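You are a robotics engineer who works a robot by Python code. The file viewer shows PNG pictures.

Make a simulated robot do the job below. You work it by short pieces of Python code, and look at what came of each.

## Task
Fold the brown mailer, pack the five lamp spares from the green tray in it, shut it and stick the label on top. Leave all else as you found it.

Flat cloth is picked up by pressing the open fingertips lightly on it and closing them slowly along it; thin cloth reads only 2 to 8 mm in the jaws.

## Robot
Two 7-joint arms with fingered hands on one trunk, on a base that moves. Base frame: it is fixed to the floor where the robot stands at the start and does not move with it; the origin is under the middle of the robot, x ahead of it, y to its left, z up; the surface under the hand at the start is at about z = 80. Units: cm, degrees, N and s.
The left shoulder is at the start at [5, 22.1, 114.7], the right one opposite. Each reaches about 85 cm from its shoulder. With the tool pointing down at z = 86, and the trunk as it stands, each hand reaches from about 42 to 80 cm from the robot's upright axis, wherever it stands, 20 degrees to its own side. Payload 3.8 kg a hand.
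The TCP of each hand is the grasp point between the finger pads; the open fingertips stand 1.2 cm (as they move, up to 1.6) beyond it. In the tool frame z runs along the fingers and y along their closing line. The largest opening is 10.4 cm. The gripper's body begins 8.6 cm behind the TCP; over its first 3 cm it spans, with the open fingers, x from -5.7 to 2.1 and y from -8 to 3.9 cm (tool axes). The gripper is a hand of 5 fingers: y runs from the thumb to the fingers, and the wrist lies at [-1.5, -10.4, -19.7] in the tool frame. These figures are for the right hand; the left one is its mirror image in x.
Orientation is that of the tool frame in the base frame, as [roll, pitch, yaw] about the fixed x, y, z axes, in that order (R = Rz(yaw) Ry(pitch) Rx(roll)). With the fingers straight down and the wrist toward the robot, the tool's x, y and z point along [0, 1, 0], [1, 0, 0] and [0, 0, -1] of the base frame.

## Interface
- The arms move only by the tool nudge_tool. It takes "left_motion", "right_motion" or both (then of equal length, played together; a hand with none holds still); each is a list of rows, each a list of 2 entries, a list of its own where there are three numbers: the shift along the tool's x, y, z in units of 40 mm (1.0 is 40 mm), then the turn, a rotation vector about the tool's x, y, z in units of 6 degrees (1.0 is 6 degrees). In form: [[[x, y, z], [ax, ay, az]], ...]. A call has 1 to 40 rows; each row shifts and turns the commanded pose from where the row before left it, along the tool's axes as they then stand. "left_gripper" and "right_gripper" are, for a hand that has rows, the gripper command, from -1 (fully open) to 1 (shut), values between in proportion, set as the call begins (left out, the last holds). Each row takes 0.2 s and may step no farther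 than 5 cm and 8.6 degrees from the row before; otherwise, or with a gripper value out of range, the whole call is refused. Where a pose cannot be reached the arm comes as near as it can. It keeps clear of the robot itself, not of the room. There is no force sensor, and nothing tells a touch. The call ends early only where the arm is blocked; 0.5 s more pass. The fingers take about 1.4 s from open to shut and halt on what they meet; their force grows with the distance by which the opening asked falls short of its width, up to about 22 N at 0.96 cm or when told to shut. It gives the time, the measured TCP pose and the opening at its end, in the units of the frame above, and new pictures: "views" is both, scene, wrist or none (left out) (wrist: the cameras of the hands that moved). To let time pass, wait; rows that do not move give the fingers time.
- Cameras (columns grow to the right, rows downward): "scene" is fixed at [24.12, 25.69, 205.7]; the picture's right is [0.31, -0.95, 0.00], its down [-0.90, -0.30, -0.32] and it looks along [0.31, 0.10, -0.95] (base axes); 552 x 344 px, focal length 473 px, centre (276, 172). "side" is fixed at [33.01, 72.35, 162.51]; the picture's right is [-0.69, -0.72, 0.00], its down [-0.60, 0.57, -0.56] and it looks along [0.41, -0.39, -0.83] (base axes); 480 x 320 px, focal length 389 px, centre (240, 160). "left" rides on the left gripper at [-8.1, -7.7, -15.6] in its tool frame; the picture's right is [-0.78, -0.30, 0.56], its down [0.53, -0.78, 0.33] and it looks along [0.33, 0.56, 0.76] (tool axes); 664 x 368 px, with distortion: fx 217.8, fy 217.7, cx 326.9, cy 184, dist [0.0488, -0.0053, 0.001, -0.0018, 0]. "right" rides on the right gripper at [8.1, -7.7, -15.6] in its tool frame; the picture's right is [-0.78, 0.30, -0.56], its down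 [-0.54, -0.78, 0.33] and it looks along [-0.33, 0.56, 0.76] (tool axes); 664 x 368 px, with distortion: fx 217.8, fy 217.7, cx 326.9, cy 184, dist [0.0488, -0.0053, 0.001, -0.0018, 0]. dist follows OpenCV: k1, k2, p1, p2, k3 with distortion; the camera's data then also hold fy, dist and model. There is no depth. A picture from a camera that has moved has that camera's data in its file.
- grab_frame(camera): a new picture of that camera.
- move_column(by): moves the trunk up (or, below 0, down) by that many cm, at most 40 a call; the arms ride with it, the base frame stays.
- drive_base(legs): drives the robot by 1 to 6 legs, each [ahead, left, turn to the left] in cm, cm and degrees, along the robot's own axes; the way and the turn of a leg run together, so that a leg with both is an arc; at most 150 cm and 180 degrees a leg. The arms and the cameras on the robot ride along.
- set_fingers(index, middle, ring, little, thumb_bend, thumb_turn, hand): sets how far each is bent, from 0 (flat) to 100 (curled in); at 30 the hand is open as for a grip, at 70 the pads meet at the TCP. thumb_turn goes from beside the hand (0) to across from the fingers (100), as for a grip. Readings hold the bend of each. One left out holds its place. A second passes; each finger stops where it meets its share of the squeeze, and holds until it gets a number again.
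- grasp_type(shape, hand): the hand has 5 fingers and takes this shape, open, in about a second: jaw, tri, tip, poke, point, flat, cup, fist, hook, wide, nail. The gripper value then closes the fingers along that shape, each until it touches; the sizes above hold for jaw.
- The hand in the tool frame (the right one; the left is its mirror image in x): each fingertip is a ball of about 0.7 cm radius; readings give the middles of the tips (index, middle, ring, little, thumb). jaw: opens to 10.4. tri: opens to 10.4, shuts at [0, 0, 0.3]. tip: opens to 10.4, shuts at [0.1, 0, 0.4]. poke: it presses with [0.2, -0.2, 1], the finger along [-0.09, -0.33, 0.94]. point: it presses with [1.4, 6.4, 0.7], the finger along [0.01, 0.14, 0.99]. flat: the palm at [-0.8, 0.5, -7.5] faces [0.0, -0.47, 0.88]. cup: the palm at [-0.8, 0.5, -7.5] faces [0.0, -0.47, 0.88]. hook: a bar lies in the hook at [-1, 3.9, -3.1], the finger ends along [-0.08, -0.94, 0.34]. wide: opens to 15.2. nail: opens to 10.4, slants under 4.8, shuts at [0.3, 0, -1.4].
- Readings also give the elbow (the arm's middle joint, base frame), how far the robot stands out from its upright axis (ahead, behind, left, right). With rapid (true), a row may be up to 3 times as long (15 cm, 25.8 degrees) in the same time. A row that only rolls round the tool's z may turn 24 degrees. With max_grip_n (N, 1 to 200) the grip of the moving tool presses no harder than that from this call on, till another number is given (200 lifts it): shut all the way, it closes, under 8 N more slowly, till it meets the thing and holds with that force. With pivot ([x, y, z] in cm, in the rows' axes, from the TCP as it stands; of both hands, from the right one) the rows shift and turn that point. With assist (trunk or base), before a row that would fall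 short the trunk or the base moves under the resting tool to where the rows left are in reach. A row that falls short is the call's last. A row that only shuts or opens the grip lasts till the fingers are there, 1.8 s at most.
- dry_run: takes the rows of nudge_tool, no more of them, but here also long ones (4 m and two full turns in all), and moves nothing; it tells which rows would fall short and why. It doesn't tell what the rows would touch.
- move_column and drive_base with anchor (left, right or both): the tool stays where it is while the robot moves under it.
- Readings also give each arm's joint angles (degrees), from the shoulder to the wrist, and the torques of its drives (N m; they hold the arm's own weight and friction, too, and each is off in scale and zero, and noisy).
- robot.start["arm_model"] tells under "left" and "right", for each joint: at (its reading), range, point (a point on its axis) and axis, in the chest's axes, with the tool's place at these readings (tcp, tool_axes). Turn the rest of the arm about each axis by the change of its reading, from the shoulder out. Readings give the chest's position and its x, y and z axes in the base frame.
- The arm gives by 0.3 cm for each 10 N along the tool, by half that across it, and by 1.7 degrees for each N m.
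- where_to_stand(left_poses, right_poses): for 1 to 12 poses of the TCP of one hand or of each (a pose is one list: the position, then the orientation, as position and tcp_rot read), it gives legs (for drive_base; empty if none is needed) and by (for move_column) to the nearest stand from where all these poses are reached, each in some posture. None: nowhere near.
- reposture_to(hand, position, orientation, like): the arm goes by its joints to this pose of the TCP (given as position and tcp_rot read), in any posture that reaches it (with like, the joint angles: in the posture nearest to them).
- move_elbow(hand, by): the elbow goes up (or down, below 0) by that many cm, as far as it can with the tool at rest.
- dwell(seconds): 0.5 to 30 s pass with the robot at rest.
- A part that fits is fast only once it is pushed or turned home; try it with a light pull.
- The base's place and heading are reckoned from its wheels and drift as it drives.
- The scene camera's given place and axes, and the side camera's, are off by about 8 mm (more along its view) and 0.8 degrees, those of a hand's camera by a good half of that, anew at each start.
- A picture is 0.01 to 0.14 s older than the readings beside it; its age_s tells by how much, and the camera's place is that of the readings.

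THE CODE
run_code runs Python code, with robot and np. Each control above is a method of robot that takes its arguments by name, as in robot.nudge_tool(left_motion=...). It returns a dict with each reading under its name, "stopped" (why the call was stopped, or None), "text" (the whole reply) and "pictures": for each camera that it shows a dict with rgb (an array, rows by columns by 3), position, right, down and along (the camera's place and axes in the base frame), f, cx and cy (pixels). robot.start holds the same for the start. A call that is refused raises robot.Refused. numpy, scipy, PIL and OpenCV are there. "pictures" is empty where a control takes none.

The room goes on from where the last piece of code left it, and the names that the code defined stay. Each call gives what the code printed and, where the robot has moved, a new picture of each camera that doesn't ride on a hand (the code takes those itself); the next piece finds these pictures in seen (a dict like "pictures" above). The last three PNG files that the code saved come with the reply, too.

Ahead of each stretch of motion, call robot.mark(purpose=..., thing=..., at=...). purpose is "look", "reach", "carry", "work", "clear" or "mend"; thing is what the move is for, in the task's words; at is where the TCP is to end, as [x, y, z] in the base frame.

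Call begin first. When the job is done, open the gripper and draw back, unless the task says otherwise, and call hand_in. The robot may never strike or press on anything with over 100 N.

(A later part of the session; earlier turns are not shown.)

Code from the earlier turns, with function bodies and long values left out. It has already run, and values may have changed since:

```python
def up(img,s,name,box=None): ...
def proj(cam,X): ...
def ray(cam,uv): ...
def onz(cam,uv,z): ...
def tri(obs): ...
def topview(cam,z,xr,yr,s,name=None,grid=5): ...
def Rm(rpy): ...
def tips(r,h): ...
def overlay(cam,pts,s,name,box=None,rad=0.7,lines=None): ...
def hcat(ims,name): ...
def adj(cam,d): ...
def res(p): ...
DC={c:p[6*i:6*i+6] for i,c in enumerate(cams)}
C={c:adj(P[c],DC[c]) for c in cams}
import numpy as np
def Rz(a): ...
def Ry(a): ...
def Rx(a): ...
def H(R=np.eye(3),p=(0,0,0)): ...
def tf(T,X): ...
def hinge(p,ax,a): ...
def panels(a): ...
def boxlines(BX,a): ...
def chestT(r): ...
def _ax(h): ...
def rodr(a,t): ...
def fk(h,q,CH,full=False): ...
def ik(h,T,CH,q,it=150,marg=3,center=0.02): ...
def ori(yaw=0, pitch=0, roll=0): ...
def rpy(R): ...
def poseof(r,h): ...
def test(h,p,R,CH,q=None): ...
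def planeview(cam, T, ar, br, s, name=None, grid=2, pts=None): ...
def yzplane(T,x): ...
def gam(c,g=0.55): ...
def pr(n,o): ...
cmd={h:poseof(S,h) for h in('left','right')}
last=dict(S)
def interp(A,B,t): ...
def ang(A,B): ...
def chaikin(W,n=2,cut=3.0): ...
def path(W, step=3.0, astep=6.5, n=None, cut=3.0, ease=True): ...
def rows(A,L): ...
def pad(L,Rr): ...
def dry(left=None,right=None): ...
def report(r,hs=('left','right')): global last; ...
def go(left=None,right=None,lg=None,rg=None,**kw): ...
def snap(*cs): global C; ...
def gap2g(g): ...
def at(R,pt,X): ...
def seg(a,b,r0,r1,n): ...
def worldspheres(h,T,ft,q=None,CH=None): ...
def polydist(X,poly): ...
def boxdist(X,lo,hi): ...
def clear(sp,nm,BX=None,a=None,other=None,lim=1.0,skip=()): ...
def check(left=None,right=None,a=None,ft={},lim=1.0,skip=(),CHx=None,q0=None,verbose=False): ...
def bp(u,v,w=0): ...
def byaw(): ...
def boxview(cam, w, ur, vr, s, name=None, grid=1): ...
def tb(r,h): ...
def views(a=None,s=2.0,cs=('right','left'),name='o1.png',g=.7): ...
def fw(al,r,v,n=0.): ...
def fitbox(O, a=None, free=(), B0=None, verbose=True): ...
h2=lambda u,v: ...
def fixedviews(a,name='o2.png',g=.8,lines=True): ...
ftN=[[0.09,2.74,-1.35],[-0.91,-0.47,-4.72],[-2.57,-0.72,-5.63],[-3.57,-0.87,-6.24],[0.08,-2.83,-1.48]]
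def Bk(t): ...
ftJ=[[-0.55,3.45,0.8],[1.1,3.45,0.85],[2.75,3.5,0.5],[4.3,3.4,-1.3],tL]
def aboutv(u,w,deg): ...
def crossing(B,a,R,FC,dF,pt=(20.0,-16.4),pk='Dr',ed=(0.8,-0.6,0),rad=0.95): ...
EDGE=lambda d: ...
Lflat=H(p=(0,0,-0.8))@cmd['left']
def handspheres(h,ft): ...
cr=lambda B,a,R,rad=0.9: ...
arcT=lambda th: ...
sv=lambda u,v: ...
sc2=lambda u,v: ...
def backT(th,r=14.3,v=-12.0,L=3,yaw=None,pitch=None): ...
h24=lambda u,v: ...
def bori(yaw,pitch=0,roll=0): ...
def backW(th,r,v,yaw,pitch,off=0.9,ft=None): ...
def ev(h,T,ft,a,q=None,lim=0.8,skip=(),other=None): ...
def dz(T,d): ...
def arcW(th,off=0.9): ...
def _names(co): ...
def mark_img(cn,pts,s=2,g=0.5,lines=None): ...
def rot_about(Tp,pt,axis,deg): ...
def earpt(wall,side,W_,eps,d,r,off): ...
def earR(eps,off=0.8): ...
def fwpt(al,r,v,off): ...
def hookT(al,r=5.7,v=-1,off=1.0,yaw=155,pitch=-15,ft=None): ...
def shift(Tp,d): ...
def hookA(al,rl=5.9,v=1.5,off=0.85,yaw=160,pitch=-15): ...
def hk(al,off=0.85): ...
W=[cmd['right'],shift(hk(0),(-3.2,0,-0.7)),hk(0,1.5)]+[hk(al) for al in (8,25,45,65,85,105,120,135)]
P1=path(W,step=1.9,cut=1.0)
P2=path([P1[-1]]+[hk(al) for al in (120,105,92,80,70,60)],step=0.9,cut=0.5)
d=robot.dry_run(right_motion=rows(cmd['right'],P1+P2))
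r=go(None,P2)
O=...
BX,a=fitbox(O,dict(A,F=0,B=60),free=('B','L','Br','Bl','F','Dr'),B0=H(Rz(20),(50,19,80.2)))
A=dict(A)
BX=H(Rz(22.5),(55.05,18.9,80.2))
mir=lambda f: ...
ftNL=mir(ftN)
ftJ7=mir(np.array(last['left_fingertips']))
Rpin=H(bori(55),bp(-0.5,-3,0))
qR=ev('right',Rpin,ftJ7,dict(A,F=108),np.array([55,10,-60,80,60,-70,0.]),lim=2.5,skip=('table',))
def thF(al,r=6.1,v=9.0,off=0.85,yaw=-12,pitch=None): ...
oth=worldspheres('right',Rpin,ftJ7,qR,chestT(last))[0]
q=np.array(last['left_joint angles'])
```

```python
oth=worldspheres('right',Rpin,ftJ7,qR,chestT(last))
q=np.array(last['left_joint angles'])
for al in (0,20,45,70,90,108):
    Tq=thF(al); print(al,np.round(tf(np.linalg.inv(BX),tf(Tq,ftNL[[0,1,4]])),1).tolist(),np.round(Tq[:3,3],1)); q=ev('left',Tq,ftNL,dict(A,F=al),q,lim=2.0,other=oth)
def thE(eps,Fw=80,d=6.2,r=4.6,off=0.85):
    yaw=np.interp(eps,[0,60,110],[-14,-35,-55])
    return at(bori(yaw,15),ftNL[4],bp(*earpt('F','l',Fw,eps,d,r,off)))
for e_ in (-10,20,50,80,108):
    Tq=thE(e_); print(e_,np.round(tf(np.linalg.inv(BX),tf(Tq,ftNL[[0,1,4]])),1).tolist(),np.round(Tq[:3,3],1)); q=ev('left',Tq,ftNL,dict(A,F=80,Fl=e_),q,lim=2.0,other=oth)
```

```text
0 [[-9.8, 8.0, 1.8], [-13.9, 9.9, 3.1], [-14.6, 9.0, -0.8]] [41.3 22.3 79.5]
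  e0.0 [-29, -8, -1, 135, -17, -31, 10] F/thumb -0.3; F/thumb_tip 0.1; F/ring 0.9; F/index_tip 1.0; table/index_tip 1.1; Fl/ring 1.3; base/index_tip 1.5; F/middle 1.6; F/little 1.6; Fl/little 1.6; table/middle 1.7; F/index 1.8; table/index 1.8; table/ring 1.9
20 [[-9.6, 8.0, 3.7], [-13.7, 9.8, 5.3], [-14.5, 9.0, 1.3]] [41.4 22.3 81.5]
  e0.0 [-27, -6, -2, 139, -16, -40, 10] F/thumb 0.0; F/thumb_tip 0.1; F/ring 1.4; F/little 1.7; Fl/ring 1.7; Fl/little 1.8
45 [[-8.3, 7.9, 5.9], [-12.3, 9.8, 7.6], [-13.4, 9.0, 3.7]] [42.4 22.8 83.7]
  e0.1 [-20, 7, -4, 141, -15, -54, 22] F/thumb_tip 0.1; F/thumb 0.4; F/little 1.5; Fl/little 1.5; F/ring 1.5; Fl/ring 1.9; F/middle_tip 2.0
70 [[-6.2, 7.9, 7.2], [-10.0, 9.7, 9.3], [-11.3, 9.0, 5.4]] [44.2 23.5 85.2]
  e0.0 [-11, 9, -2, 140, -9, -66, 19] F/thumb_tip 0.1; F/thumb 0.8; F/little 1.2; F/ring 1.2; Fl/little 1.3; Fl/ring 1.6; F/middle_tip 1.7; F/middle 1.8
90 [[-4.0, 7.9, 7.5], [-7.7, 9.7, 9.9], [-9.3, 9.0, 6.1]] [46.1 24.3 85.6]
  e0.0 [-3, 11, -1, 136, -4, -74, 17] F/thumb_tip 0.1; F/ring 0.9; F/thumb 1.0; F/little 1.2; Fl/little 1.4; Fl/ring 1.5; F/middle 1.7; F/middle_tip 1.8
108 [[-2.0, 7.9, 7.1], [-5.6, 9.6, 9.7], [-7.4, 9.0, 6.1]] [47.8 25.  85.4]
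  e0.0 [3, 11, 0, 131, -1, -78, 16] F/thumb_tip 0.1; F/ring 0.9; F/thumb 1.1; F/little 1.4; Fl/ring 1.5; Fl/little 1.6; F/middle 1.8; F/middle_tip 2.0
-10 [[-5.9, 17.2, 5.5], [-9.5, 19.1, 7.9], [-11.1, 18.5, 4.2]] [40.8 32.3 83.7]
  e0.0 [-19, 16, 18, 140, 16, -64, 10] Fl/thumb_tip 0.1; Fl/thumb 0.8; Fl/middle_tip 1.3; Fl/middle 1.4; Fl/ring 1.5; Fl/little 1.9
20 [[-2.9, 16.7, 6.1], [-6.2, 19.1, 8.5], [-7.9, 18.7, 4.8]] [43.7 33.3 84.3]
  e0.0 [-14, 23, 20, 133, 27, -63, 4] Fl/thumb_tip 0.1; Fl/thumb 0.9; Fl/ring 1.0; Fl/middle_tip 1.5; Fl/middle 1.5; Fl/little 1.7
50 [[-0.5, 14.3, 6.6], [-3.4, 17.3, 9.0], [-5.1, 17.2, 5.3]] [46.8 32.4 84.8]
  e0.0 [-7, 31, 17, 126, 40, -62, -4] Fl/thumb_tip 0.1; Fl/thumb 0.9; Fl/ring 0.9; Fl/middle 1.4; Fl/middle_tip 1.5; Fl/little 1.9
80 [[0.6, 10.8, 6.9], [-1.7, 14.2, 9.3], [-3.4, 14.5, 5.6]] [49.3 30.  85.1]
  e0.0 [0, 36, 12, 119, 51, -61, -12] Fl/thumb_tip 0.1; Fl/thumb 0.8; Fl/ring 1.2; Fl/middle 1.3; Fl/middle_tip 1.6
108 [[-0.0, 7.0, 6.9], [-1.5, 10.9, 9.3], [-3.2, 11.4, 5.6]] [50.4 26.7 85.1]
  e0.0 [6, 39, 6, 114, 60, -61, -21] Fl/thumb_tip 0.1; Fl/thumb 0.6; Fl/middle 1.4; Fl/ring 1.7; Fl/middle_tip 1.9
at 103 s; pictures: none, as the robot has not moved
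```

```python
def thF(al,r=6.2,v=9.0,off=0.85):
    pitch=np.interp(al,[0,40,110],[30,25,14]); yaw=np.interp(al,[0,110],[-30,-22])
    return at(bori(yaw,pitch),ftNL[4],bp(*fwpt(al,r,v,off)))
cR=cmd['right']; cL=cmd['left']
WR=[cR,H(bori(105,-6),cR[:3,3]+np.array([5,-2,6.0])),H(bori(70,0),Rpin[:3,3]+np.array([-5,-1,6])),dz(Rpin,2.5),dz(Rpin,-0.7)]
PR=path(WR,step=3.2,astep=8,cut=2.0)
L1=shift(thF(0),(-4.5,7.0,7.5))
WL=[cL,dz(cL,4.0),L1]
PL=path(WL,n=len(PR),cut=2.5)
print(len(PR)); check(PL,PR,A,ft={'right':ftJ7},lim=1.5,skip=('table',))
P1=path([L1,shift(thF(0),(-4.2,1.5,1.0)),shift(thF(0),(-3,0,-0.6)),thF(0,off=1.3)]+[thF(al) for al in (8,25,45,65,85,98,108)],step=1.9,cut=1.0)
d=robot.dry_run(left_motion=rows(cL,PL+P1)); print(d['text'][:400])
d=robot.dry_run(right_motion=rows(cR,PR)); print(d['text'][:400])
```

```text
14
rows 14 ik err {'left': np.float64(4.3), 'right': np.float64(0.0)} end q {'left': [-59, 42, 26, 141, -4, -6, 50], 'right': [76, -3, -77, 48, 85, -53, -35]}
  r base/middle_tip -0.62@13; r base/index_tip -0.59@13; r base/thumb_tip -0.54@13; r base/ring_tip -0.18@13; l Il/middle_tip -0.11@0; l Il/index_tip 0.04@0; l Il/thumb_tip 0.05@0; l Il/ring_tip 0.22@0; r base/middle 0.33@13; r base/index 0.36@13; r base/thumb 0.37@13; r base/ring 0.66@13; l Il/middle 0.84@0; l Il/thumb 0.96@0; l Il/index 0.99@0; l Sl/index_tip 1.01@0; l Il/ring 1.06@0; r base/little_tip 1.10@13; l Il/little_tip 1.38@0
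left hand would fall short: row 11, 12, 13, 14 (row 11: joint 4 at its end (1 is at the shoulder); short by 2.1 cm and 3.0 degrees; another posture of the arm reaches the last pose; with assist the robot looks for a place from which the rows are in reach)
left fingertips at the last pose, as now bent (base frame): [[52.1, 24.0, 86.3], [52.0, 25.7, 86.3], [52.0, 27.3, 86.7], [51.8, 28.9, 88.0], [43
every row is in reach
right fingertips at the last pose, as now bent (base frame): [[55.6, 19.4, 82.4], [57.4, 19.4, 81.7], [59.0, 18.4, 82.2], [60.7, 17.0, 83.8], [51.8, 21.9, 84.9]]
at 103 s; pictures: scene, side
```

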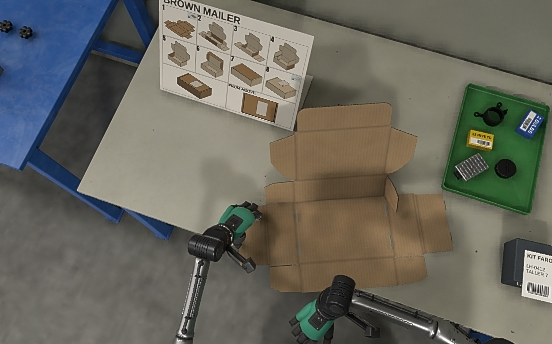

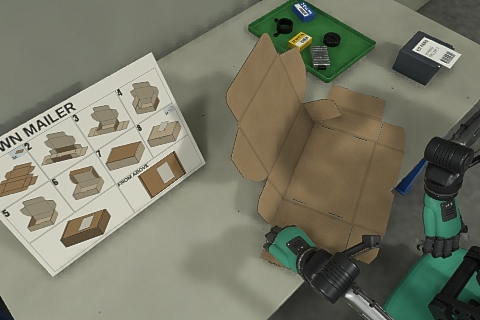

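```python
CH0=chestT(last)
tg={'Lunder':('left',shift(thF(0),(-4.2,1.5,1.0))),'L45':('left',thF(45)),'Lear':('left',thE(-10)),
'Lback':('left',at(bori(-65,10),ftNL[0],bp(10,18.5,4.5))),'Lside':('left',at(bori(-45,30),ftNL[4],bp(-9,28,-1))),
'Lroll45':('left',H(bori(-90,45),bp(0,12,9))),'Lroll0':('left',H(bori(-90,0),bp(0,12.4,3.5))),
'Rpin':('right',Rpin),'Rfix':('right',H(bori(88,-20),bp(2.5,-13,2.5))),'Rgrab':('right',H(bori(80,-10),bp(4,-14,5))),'Rroll45':('right',H(bori(90,45),bp(0,-12,9))),'Rroll0':('right',H(bori(90,0),bp(0,-12.4,3.5)))}
for st in ((0,0,22.5),(3,2,22.5),(5,4,22.5),(3,0,30),(6,3,28)):
    CHx=H(Rz(st[2]),(st[0],st[1],0))@CH0
    print(st,end=': ')
    for k,(h,Tq) in tg.items():
        q0=np.array([0,45,20,103,60,-68,-17.]) if h=='left' else np.array([60,25,-55,70,90,-70,-55.])
        q,e=ik(h,Tq,CHx,q0); print(k,'e%.1f el%d'%(e,q[3]),end=' | ')
    print()
```

```text
(0, 0, 22.5): Lunder e0.0 el130 | L45 e0.0 el125 | Lear e0.0 el124 | Lback e0.0 el40 | Lside e0.0 el100 | Lroll45 e0.0 el51 | Lroll0 e0.0 el63 | Rpin e0.0 el83 | Rfix e0.0 el53 | Rgrab e0.0 el52 | Rroll45 e0.0 el43 | Rroll0 e0.0 el62 | 
(3, 2, 22.5): Lunder e0.0 el134 | L45 e0.0 el131 | Lear e0.0 el131 | Lback e0.0 el59 | Lside e0.0 el108 | Lroll45 e0.0 el66 | Lroll0 e0.0 el75 | Rpin e0.0 el93 | Rfix e0.0 el68 | Rgrab e0.0 el68 | Rroll45 e0.0 el59 | Rroll0 e0.0 el75 | 
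(5, 4, 22.5): Lunder e0.0 el137 | L45 e0.0 el134 | Lear e0.0 el135 | Lback e0.0 el70 | Lside e0.0 el113 | Lroll45 e0.0 el76 | Lroll0 e0.0 el83 | Rpin e0.0 el100 | Rfix e0.0 el77 | Rgrab e0.0 el77 | Rroll45 e0.0 el68 | Rroll0 e0.0 el83 | 
(3, 0, 30): Lunder e0.0 el130 | L45 e0.0 el125 | Lear e0.0 el124 | Lback e0.0 el39 | Lside e0.0 el100 | Lroll45 e0.0 el50 | Lroll0 e0.0 el62 | Rpin e0.0 el98 | Rfix e0.0 el75 | Rgrab e0.0 el75 | Rroll45 e0.0 el68 | Rroll0 e0.0 el82 | 
(6, 3, 28): Lunder e0.0 el136 | L45 e0.0 el133 | Lear e0.0 el133 | Lback e0.0 el64 | Lside e0.0 el110 | Lroll45 e0.0 el70 | Lroll0 e0.0 el79 | Rpin e0.0 el106 | Rfix e0.0 el86 | Rgrab e0.0 el85 | Rroll45 e0.0 el77 | Rroll0 e0.0 el91 |
at 103 s; pictures: none, as the robot has not moved
```

```python
import copy
Cold=copy.deepcopy(C); lastold=copy.deepcopy({k:v for k,v in last.items() if k!='pictures'})
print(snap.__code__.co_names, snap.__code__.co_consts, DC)
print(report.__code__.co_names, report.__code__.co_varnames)
robot.mark(purpose='mend',thing='brown mailer: stand square to the blank',at=np.round(cmd['left'][:3,3],1).tolist())
r=robot.drive_base(legs=[[2,0.5,22.5]],anchor='both')
print(r['text'])
```

```text
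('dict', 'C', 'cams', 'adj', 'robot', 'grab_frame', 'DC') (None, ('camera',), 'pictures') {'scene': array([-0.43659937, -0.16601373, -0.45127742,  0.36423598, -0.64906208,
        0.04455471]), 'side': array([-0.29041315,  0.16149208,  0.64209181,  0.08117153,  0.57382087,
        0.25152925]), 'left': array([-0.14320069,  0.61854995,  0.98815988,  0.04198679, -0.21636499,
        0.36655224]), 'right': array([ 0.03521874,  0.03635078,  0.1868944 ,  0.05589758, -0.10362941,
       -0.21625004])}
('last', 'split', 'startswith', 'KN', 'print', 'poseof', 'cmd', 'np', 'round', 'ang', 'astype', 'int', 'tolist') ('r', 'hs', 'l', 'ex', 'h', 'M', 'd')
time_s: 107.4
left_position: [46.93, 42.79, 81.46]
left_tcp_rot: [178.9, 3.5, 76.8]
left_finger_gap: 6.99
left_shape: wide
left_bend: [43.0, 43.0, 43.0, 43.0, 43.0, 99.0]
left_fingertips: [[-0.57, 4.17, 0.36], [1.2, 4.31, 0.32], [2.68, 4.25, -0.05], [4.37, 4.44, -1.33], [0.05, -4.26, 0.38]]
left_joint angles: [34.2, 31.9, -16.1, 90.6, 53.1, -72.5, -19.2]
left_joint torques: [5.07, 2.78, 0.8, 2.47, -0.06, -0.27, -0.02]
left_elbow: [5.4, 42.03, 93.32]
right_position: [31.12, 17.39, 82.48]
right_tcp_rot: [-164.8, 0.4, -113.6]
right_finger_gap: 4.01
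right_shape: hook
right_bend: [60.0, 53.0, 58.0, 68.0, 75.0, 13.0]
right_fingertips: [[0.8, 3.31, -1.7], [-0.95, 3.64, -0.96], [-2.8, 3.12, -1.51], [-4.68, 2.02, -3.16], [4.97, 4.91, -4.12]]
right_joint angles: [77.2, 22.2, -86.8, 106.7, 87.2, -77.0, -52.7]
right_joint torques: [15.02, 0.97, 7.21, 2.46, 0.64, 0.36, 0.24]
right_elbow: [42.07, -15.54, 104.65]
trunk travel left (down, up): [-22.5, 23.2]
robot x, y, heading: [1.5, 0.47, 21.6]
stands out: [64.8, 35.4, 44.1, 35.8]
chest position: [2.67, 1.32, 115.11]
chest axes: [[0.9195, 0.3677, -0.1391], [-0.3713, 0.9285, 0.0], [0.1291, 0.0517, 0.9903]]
at 107 s; pictures: scene, side
```

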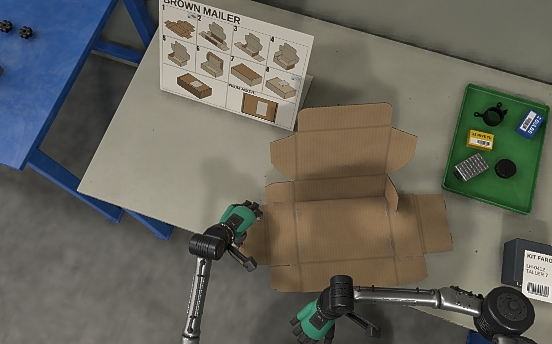

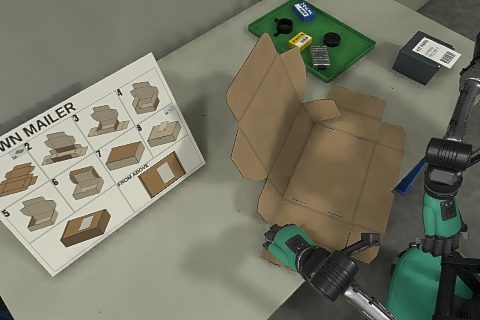

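```python
report(r)
snap('scene','side','left','right')
fixedviews(A); views(A)
```

```text
left [46.93, 42.79, 81.46] [178.9, 3.5, 76.8] off [ 0.6  -0.17  1.  ] 1.3 gap 6.99 q [34, 32, -16, 91, 53, -72, -19]
right [31.12, 17.39, 82.48] [-164.8, 0.4, -113.6] off [ 0.22 -0.16 -0.15] 0.5 gap 4.01 q [77, 22, -87, 107, 87, -77, -53]
at 107 s; pictures: o2.png, o1.png
```

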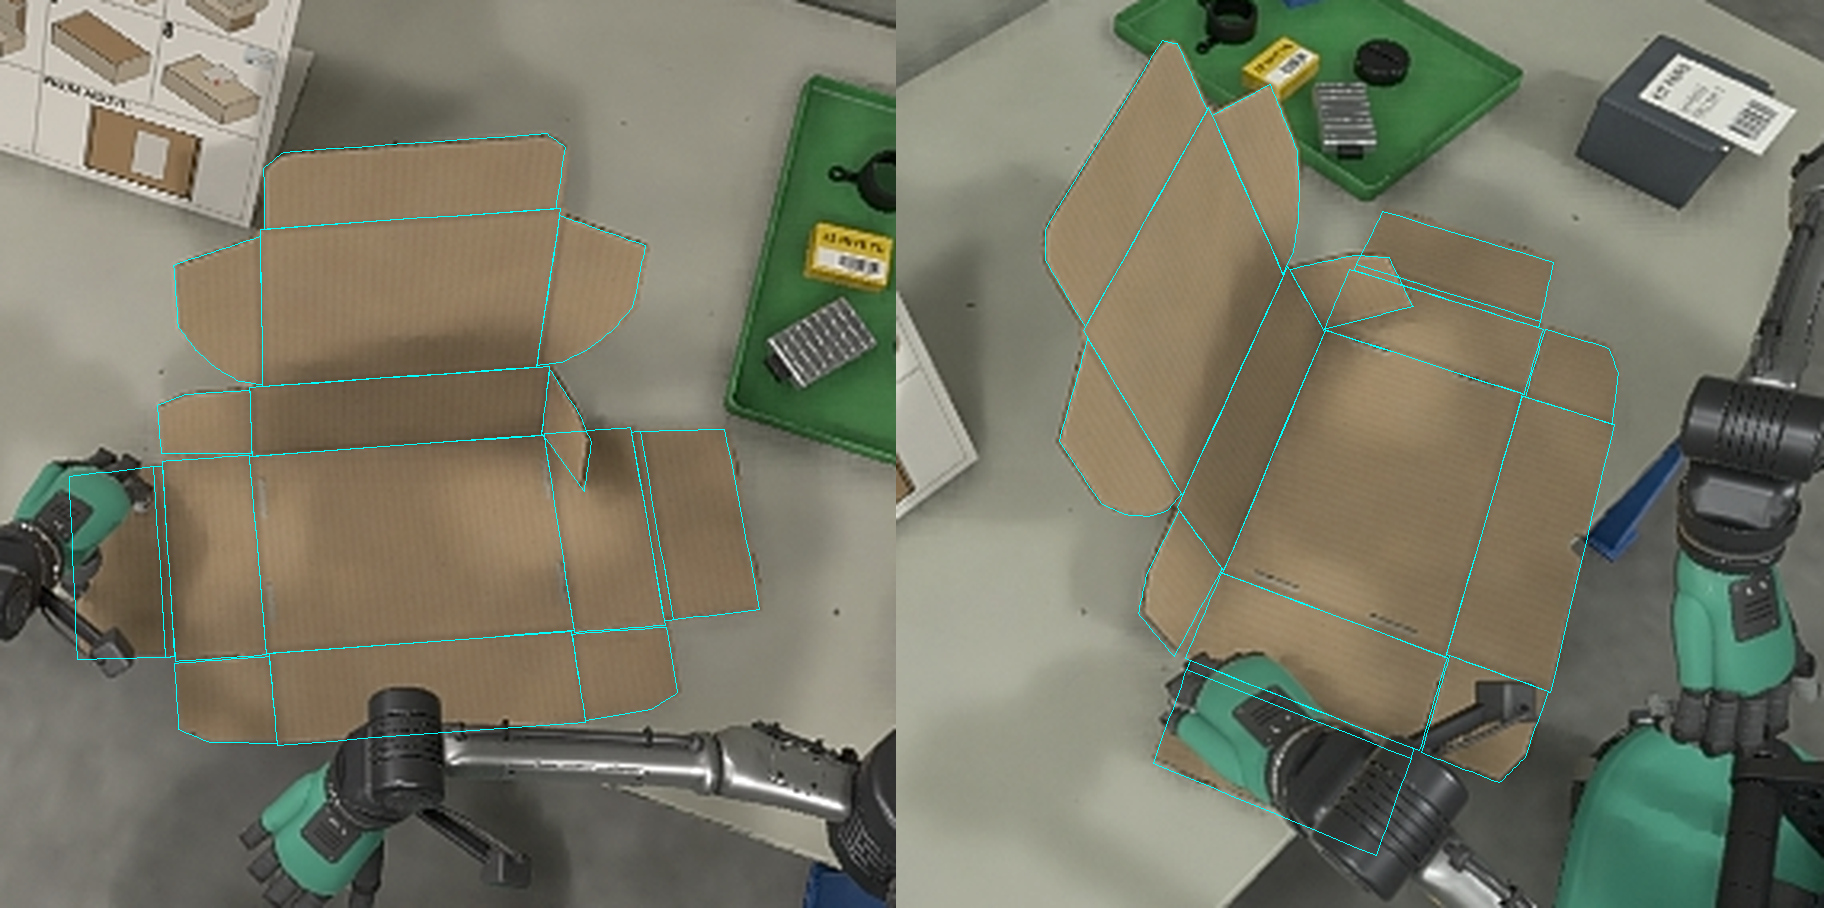

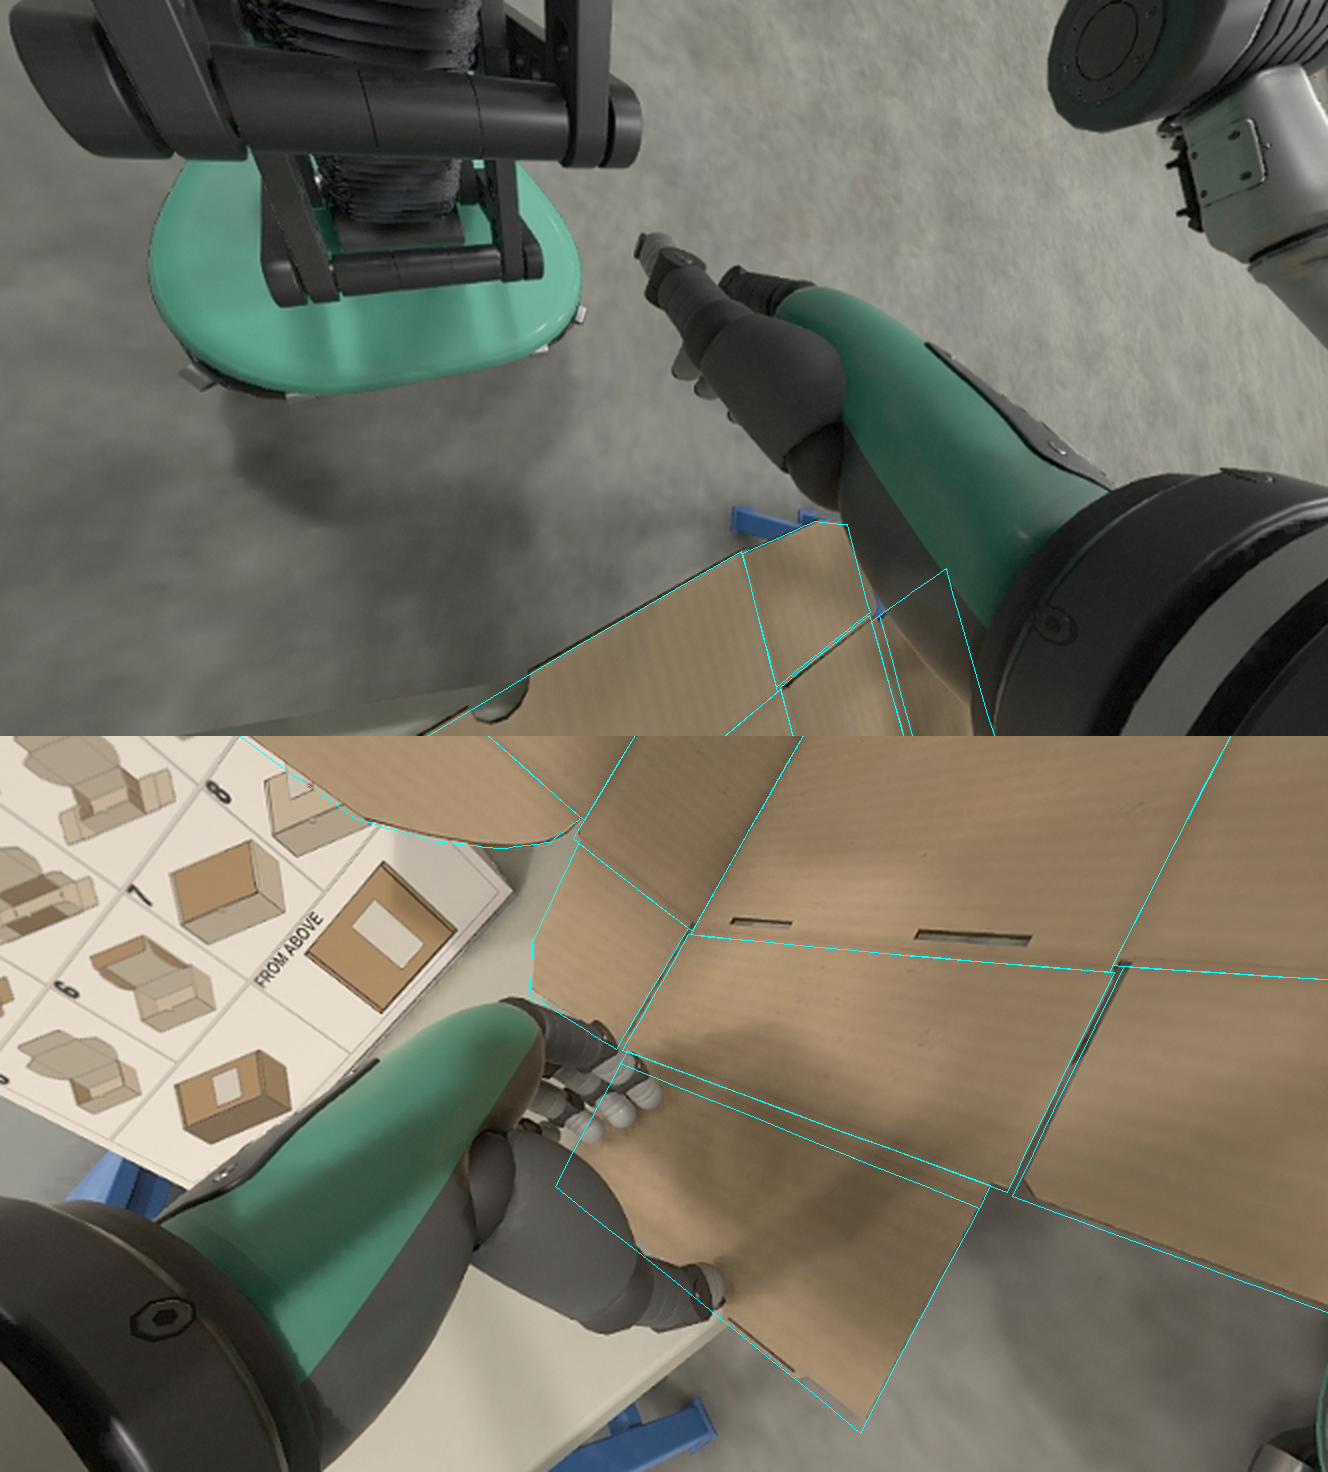

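```python
Rpin=H(bori(58),bp(-0.5,-3,0)); Rpin[2,3]=Lflat[2,3]
cR=cmd['right']; cL=cmd['left']
WR=[cR,H(bori(105,-6),cR[:3,3]+np.array([5,-2,6.0])),H(bori(72,0),Rpin[:3,3]+np.array([-5,-1,6])),dz(Rpin,2.5),dz(Rpin,-0.7)]
PR=path(WR,step=3.2,astep=8,cut=2.0)
L1=shift(thF(0),(-4.0,7.0,6.5))
PL=path([cL,dz(cL,4.5),L1],n=len(PR),cut=2.5)
check(PL,PR,A,ft={'right':ftJ7},lim=1.5,skip=('table','base'))
P1=path([L1,shift(thF(0),(-4.2,1.5,1.0)),shift(thF(0),(-3,0,-0.6)),thF(0,off=1.3)]+[thF(al) for al in (8,25,45,65,85,98,108)],step=1.9,cut=1.0)
d1=robot.dry_run(left_motion=rows(cL,PL+P1)); print(d1['text'][:300])
d2=robot.dry_run(right_motion=rows(cR,PR)); print(d2['text'][:100])
if 'every row' in d1['text'] and 'every row' in d2['text']:
    robot.mark(purpose='reach',thing='brown mailer: hold the base, front wall',at=np.round(Rpin[:3,3],1).tolist())
    robot.grasp_type(shape='jaw',hand='right')
    r=go(PL,PR,rg=gap2g(7.5))
    print(np.round(tb(r,'right'),1).tolist(),r['right_fingertips'])
    snap('scene','side','left','right'); fixedviews(A); views(A)
```

```text
rows 14 ik err {'left': np.float64(0.7), 'right': np.float64(0.0)} end q {'left': [-18, 35, -9, 141, 23, -37, 5], 'right': [70, 38, -75, 87, 78, -50, -15]}
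  l Il/middle_tip -0.06@0; l Il/thumb_tip -0.04@0; l Il/index_tip 0.03@0; l Il/ring_tip 0.21@0; l Il/thumb 0.87@0; l Il/middle 0.90@0; l Il/index 0.98@0; l Sl/index_tip 1.01@0; l Il/ring 1.05@0; l Il/little_tip 1.37@0
left hand would fall short: row 21, 22 (row 21: the arm would meet the other arm; short by 1.4 cm and 0.0 degrees; another posture of the arm reaches the last pose; with assist the robot looks for a place from which the rows are in reach)
left fingertips at the last pose, as now bent (base frame): [
every row is in reach
right fingertips at the last pose, as now bent (base frame): [[55.7, 18.9, 82.
at 107 s; pictures: scene, side
```

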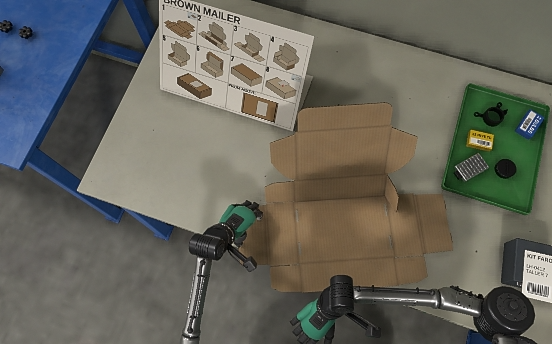

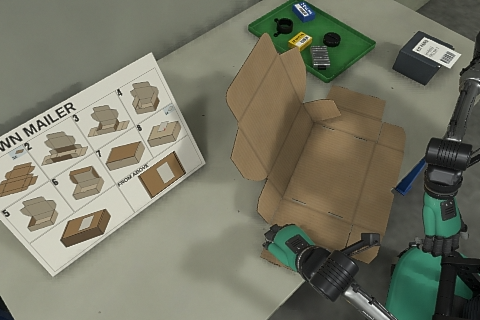

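```python
L1=shift(thF(0),(-2.0,5.0,5.0))
PL=path([cL,dz(cL,4.5),L1],n=len(PR),cut=2.5)
check(PL,PR,A,ft={'right':ftJ7},lim=1.5,skip=('table','base'))
robot.mark(purpose='reach',thing='brown mailer: hold the base, front wall',at=np.round(Rpin[:3,3],1).tolist())
robot.grasp_type(shape='jaw',hand='right')
r=go(PL,PR,rg=gap2g(7.5))
print(np.round(tb(r,'right'),1).tolist(),r['right_fingertips'])
snap('scene','side','left','right'); fixedviews(A); views(A)
```

```text
rows 14 ik err {'left': np.float64(0.0), 'right': np.float64(0.0)} end q {'left': [-14, 26, -13, 137, 20, -41, 0], 'right': [70, 38, -75, 87, 78, -50, -15]}
  l Il/middle_tip -0.07@0; l Il/thumb_tip -0.05@0; l Il/index_tip 0.01@0; l Il/ring_tip 0.19@0; l Il/thumb 0.86@0; l Il/middle 0.88@0; l Il/index 0.96@0; l Sl/index_tip 1.00@0; l Il/ring 1.03@0; l Fl/thumb_tip 1.14@11; l Il/little_tip 1.35@0; l Sl/index 1.49@0
>> None ["left joints allow a turn about the tool's z of: [290.0, -20.0]", "right joints allow a turn about the tool's z of: [180.0, -80.0]"]
left [38.03, 25.04, 85.16] [148.9, -0.4, 81.9] off [ 0.55 -0.09  0.68] 1.3 gap 6.92 q [-13, 24, -12, 138, 21, -41, -3]
right [55.99, 15.65, 81.46] [179.6, 0.2, 170.1] off [ 0.25 -0.29  0.71] 0.6 gap 7.54 q [71, 39, -75, 88, 78, -50, -14]
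[[1.5, 0.7, 0.8], [2.8, -0.4, 0.9], [4.2, -1.0, 1.4], [5.7, -1.7, 2.7], [-2.8, -7.2, 1.0]] [[0.61, 4.45, 0.49], [-1.11, 4.27, 0.4], [-2.65, 4.45, -0.08], [-4.24, 4.63, -1.43], [-0.03, -4.56, 0.28]]
at 112 s; pictures: scene, side, o2.png, o1.png
```

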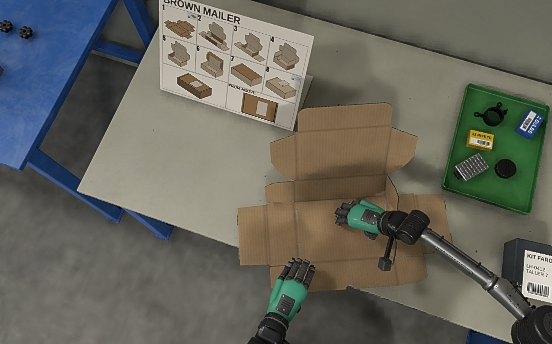

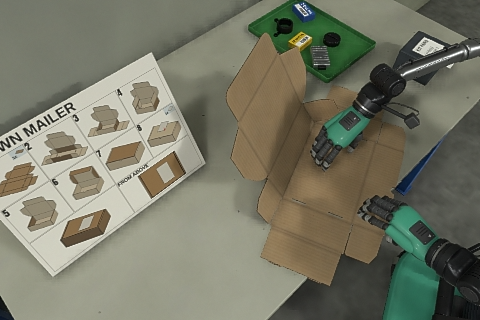

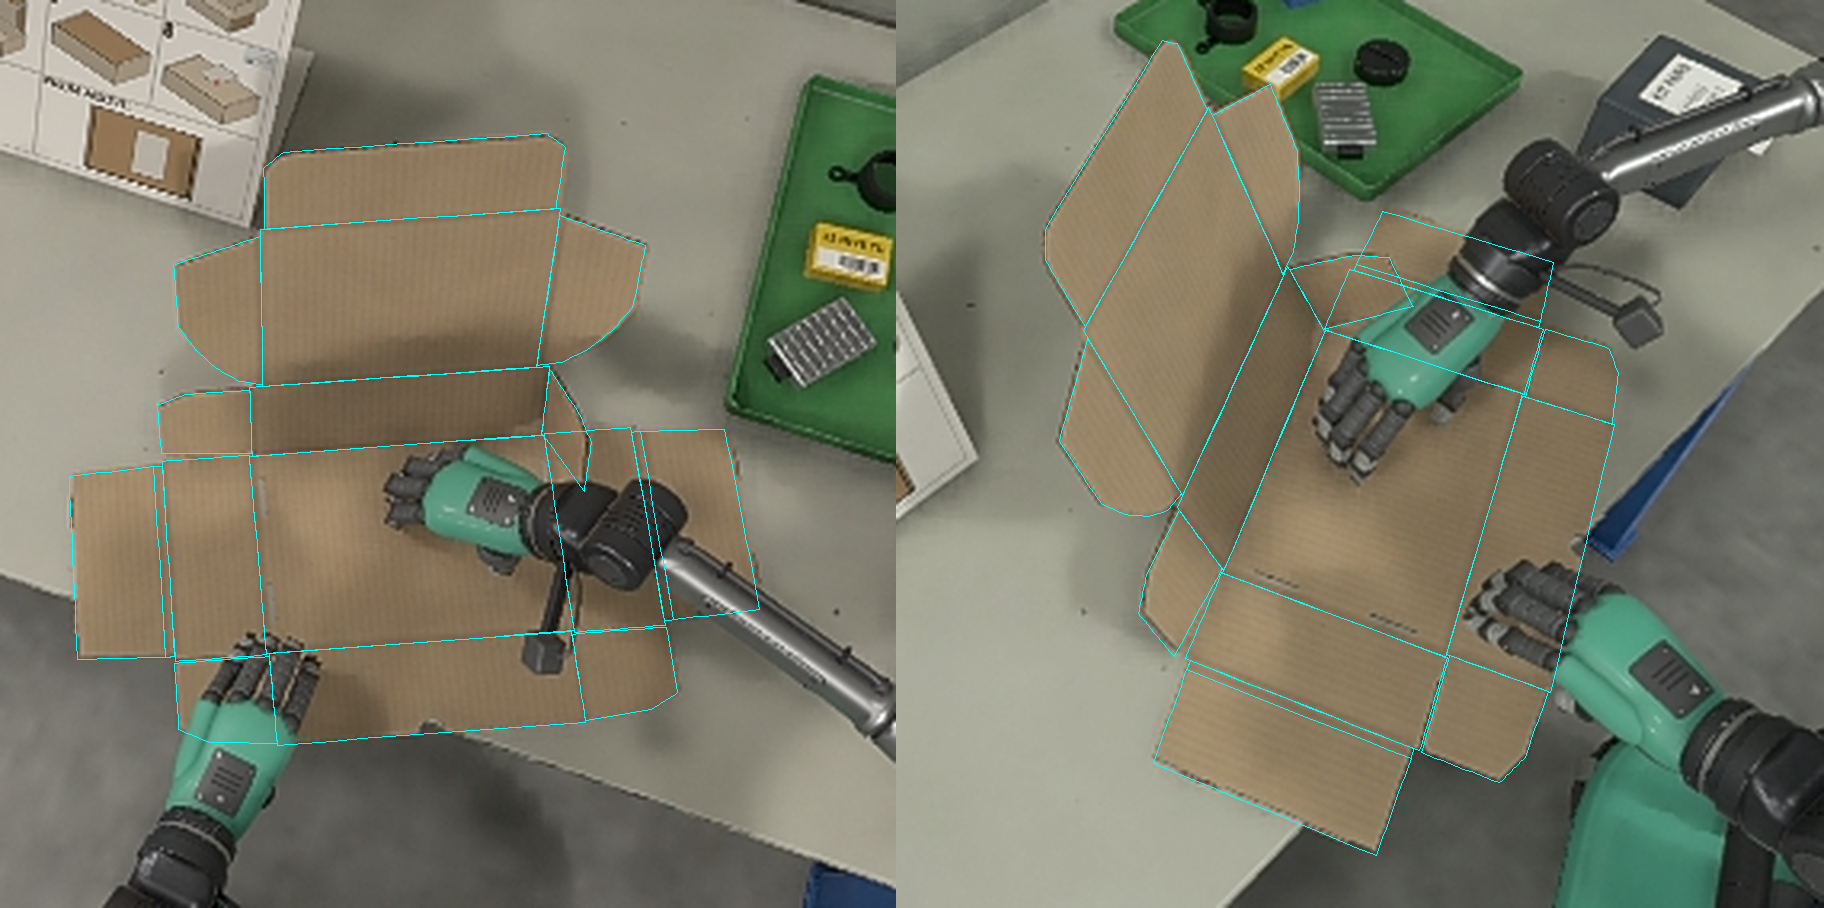

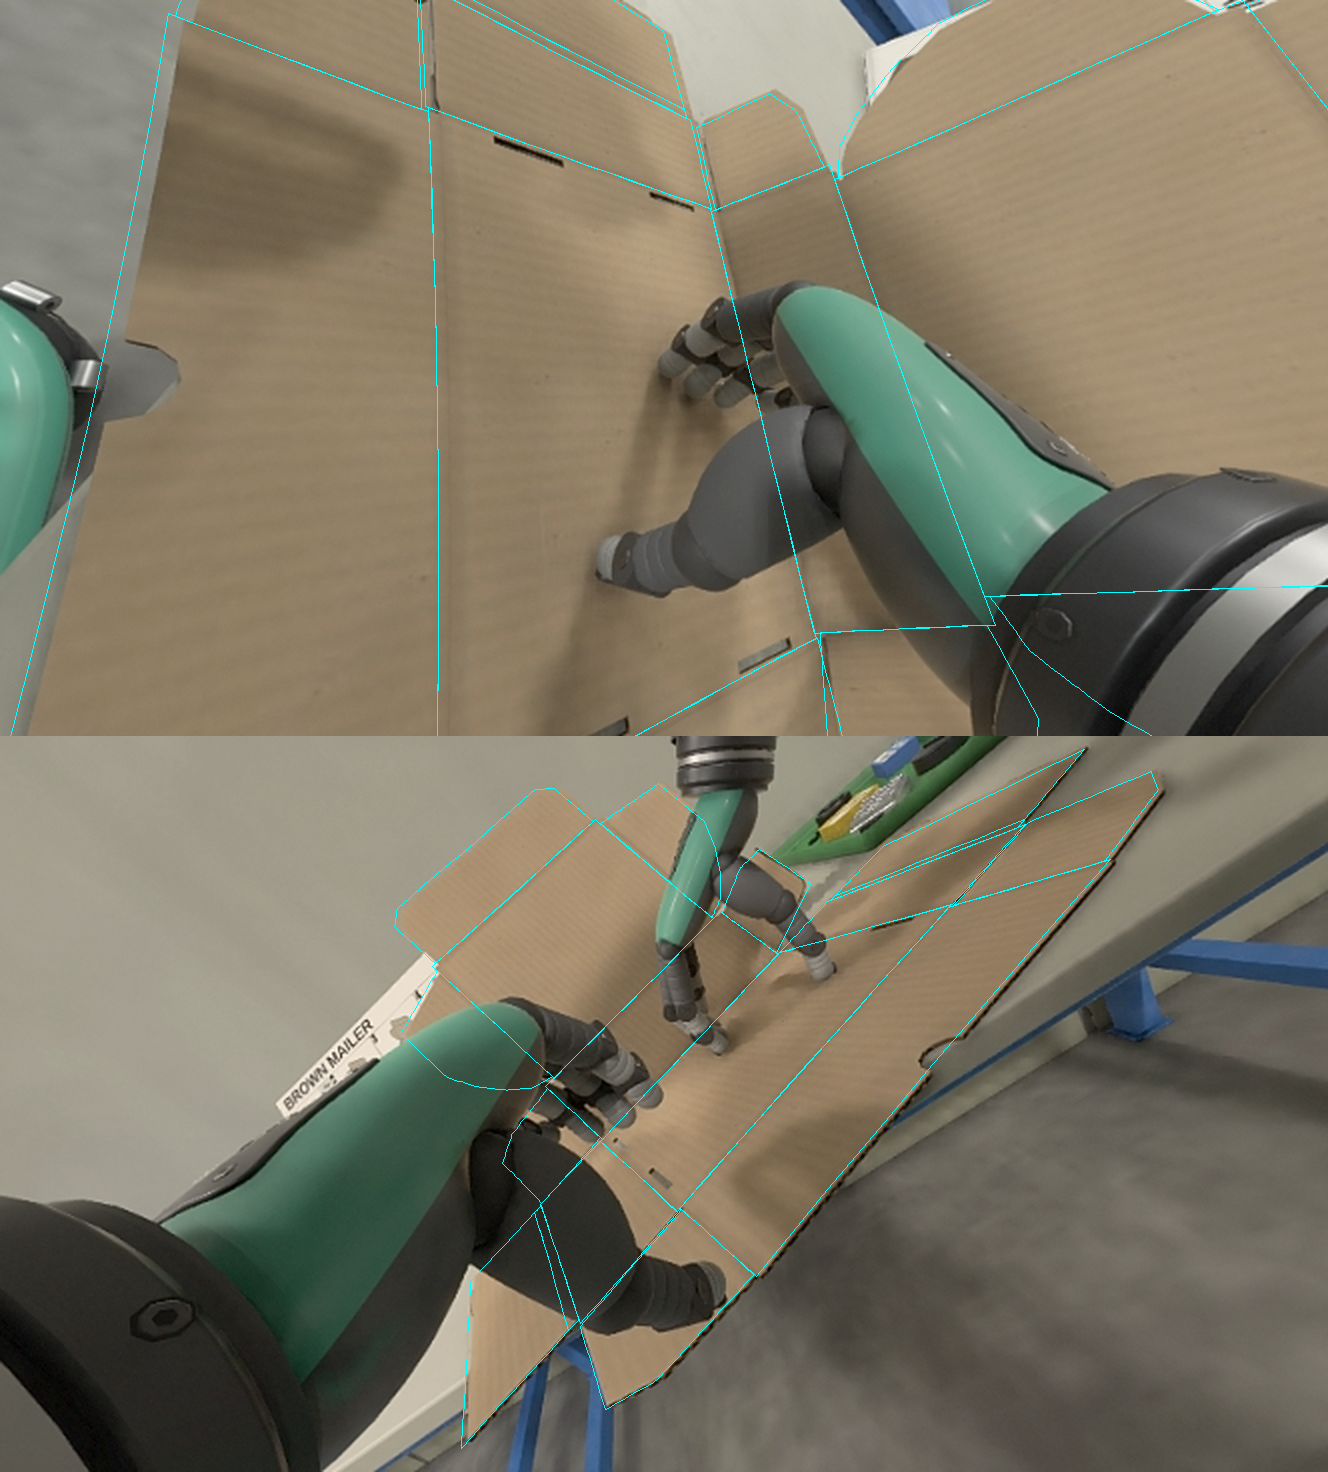

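```python
cmd['left']=poseof(last,'left'); cmd['right'][:2,3]+=np.array([0.25,-0.29])
Rp2=at(bori(58,1.5),np.array([0,2,1.0]),tf(cmd['right'],np.array([[0,2,1.0]]))[0]); Rp2=dz(Rp2,-0.1)
robot.mark(purpose='work',thing='brown mailer: front wall',at=np.round(thF(108)[:3,3],1).tolist())
robot.grasp_type(shape='nail',hand='left')
Pa=path([cmd['left'],shift(thF(0),(-3.8,2.0,2.0)),shift(thF(0),(-3.4,0.5,-0.6))],step=1.5,cut=1.0)
r=go(Pa,[Rp2],lg=gap2g(4.0))
ftNL=np.array(r['left_fingertips']); print(ftNL.tolist(),r['left_bend']); print(np.round(tb(r,'left'),1).tolist())
snap('scene','side','left','right'); views(A)
```

```text
>> None ["left joints allow a turn about the tool's z of: [300.0, -10.0]", "right joints allow a turn about the tool's z of: [180.0, -80.0]"]
left [37.87, 20.51, 78.93] [149.9, 0.1, 82.5] off [-0.04  0.08  0.05] 0.1 gap 4.09 q [-17, 17, -20, 130, 11, -33, -5]
right [55.87, 15.67, 81.48] [179.1, 0.1, 169.7] off [-0.11  0.05  0.88] 1.0 gap 7.4 q [71, 39, -75, 88, 78, -49, -14]
[[-0.04, 2.65, -1.45], [0.88, -0.37, -4.7], [2.46, -0.69, -5.44], [3.59, -0.75, -6.1], [-0.07, -2.83, -1.61]] [65.0, 93.0, 95.0, 96.0, 42.0, 100.0]
[[-13.9, 7.2, 1.3], [-17.1, 10.2, 2.6], [-16.9, 11.9, 3.1], [-16.7, 13.0, 3.6], [-18.1, 9.6, -1.3]]
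at 115 s; pictures: scene, side, o1.png
```

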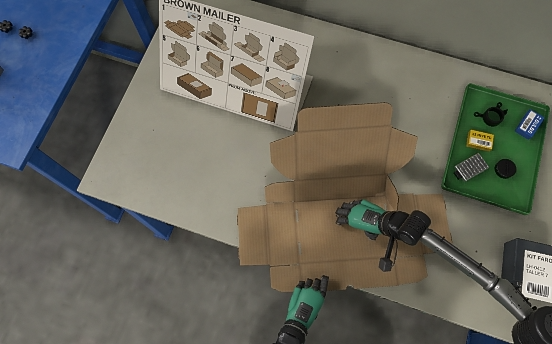

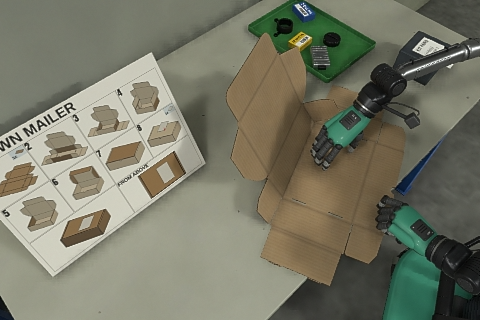

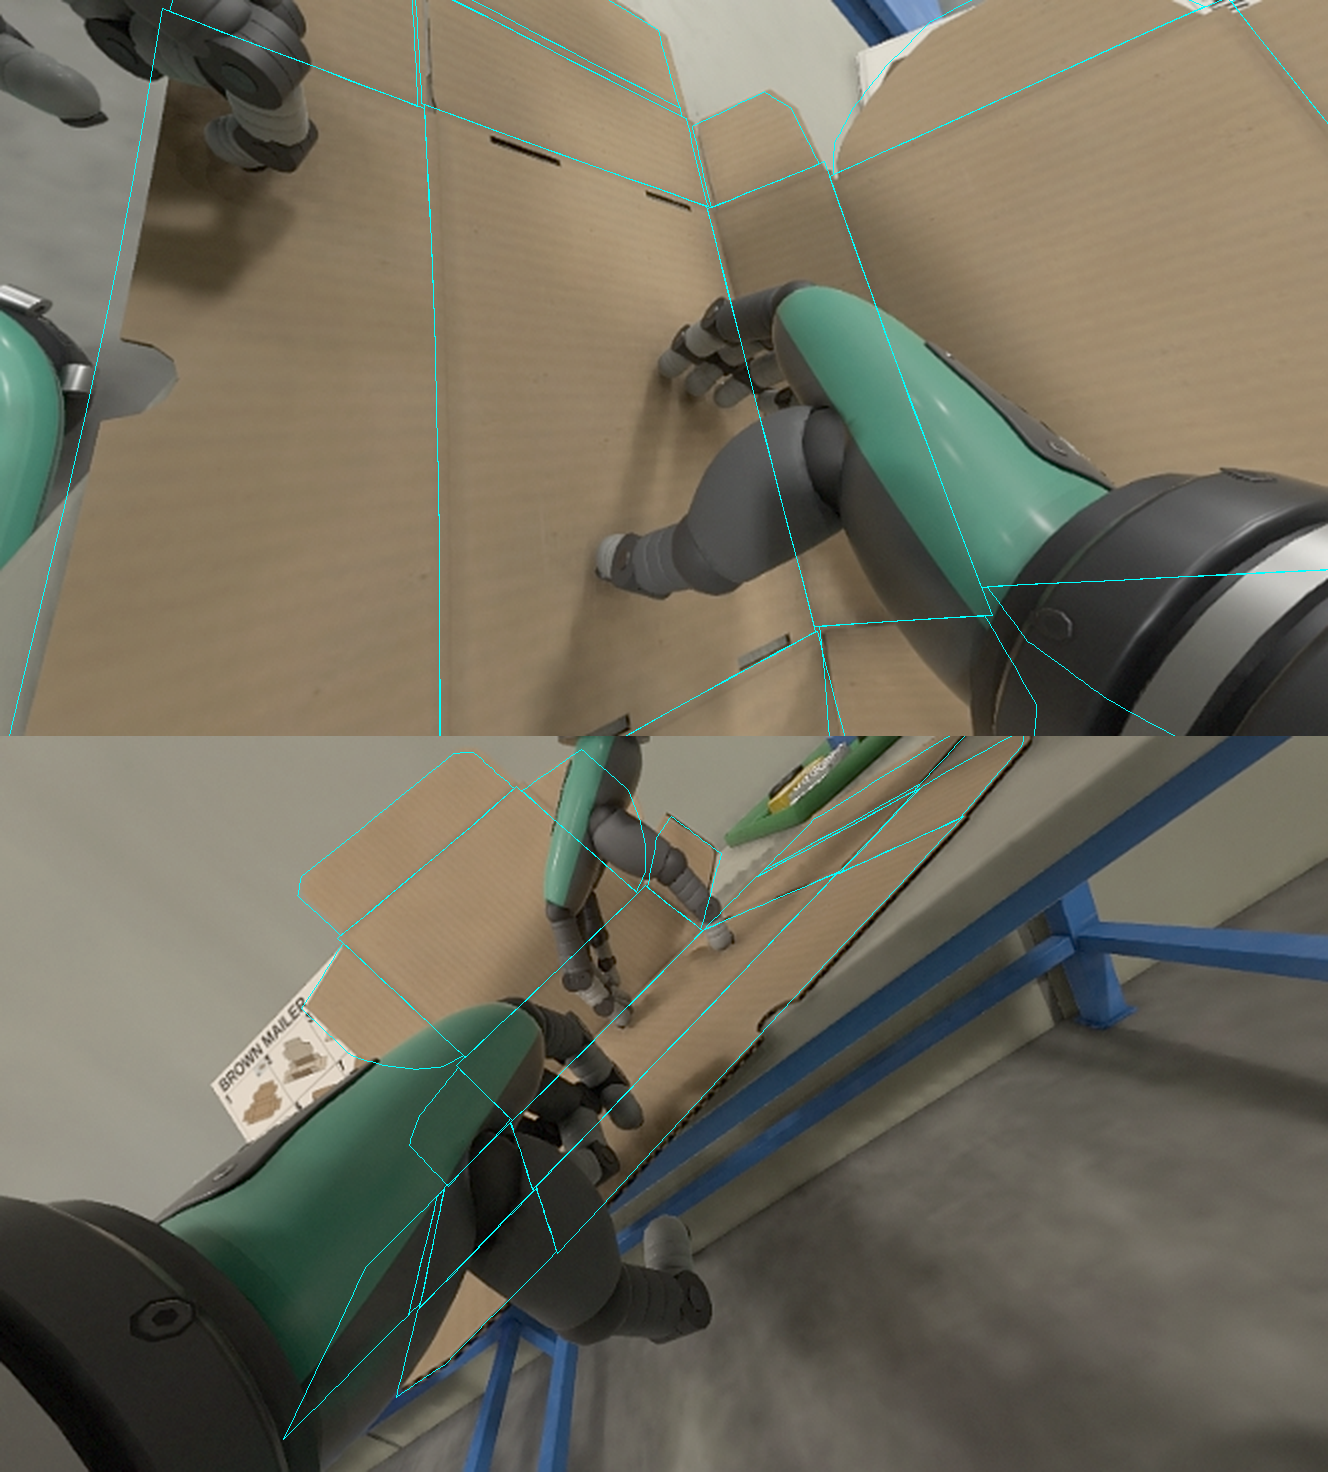

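```python
BX=H(Rz(22.5),(55.25,18.9,80.2))
P1=path([cmd['left'],thF(0,r=6.0,off=1.3)]+[thF(al,r=6.0) for al in (8,25,40)],step=1.5,cut=0.8)
r=go(P1,None)
a=dict(A,F=40)
snap('scene','side','left','right'); views(a); fixedviews(a)
```

```text
>> None ["left joints allow a turn about the tool's z of: [290.0, -10.0]"]
left [42.42, 21.82, 83.01] [154.8, -0.1, 85.7] off [-0.07 -0.   -0.13] 0.4 gap 4.13 q [-3, 12, -22, 129, 7, -52, 1]
right [56.08, 15.64, 81.51] [178.6, 0.2, 169.6] off [0.1  0.02 0.91] 0.9 gap 7.47 q [71, 39, -75, 88, 78, -49, -14]
at 118 s; pictures: scene, side, o1.png, o2.png
```

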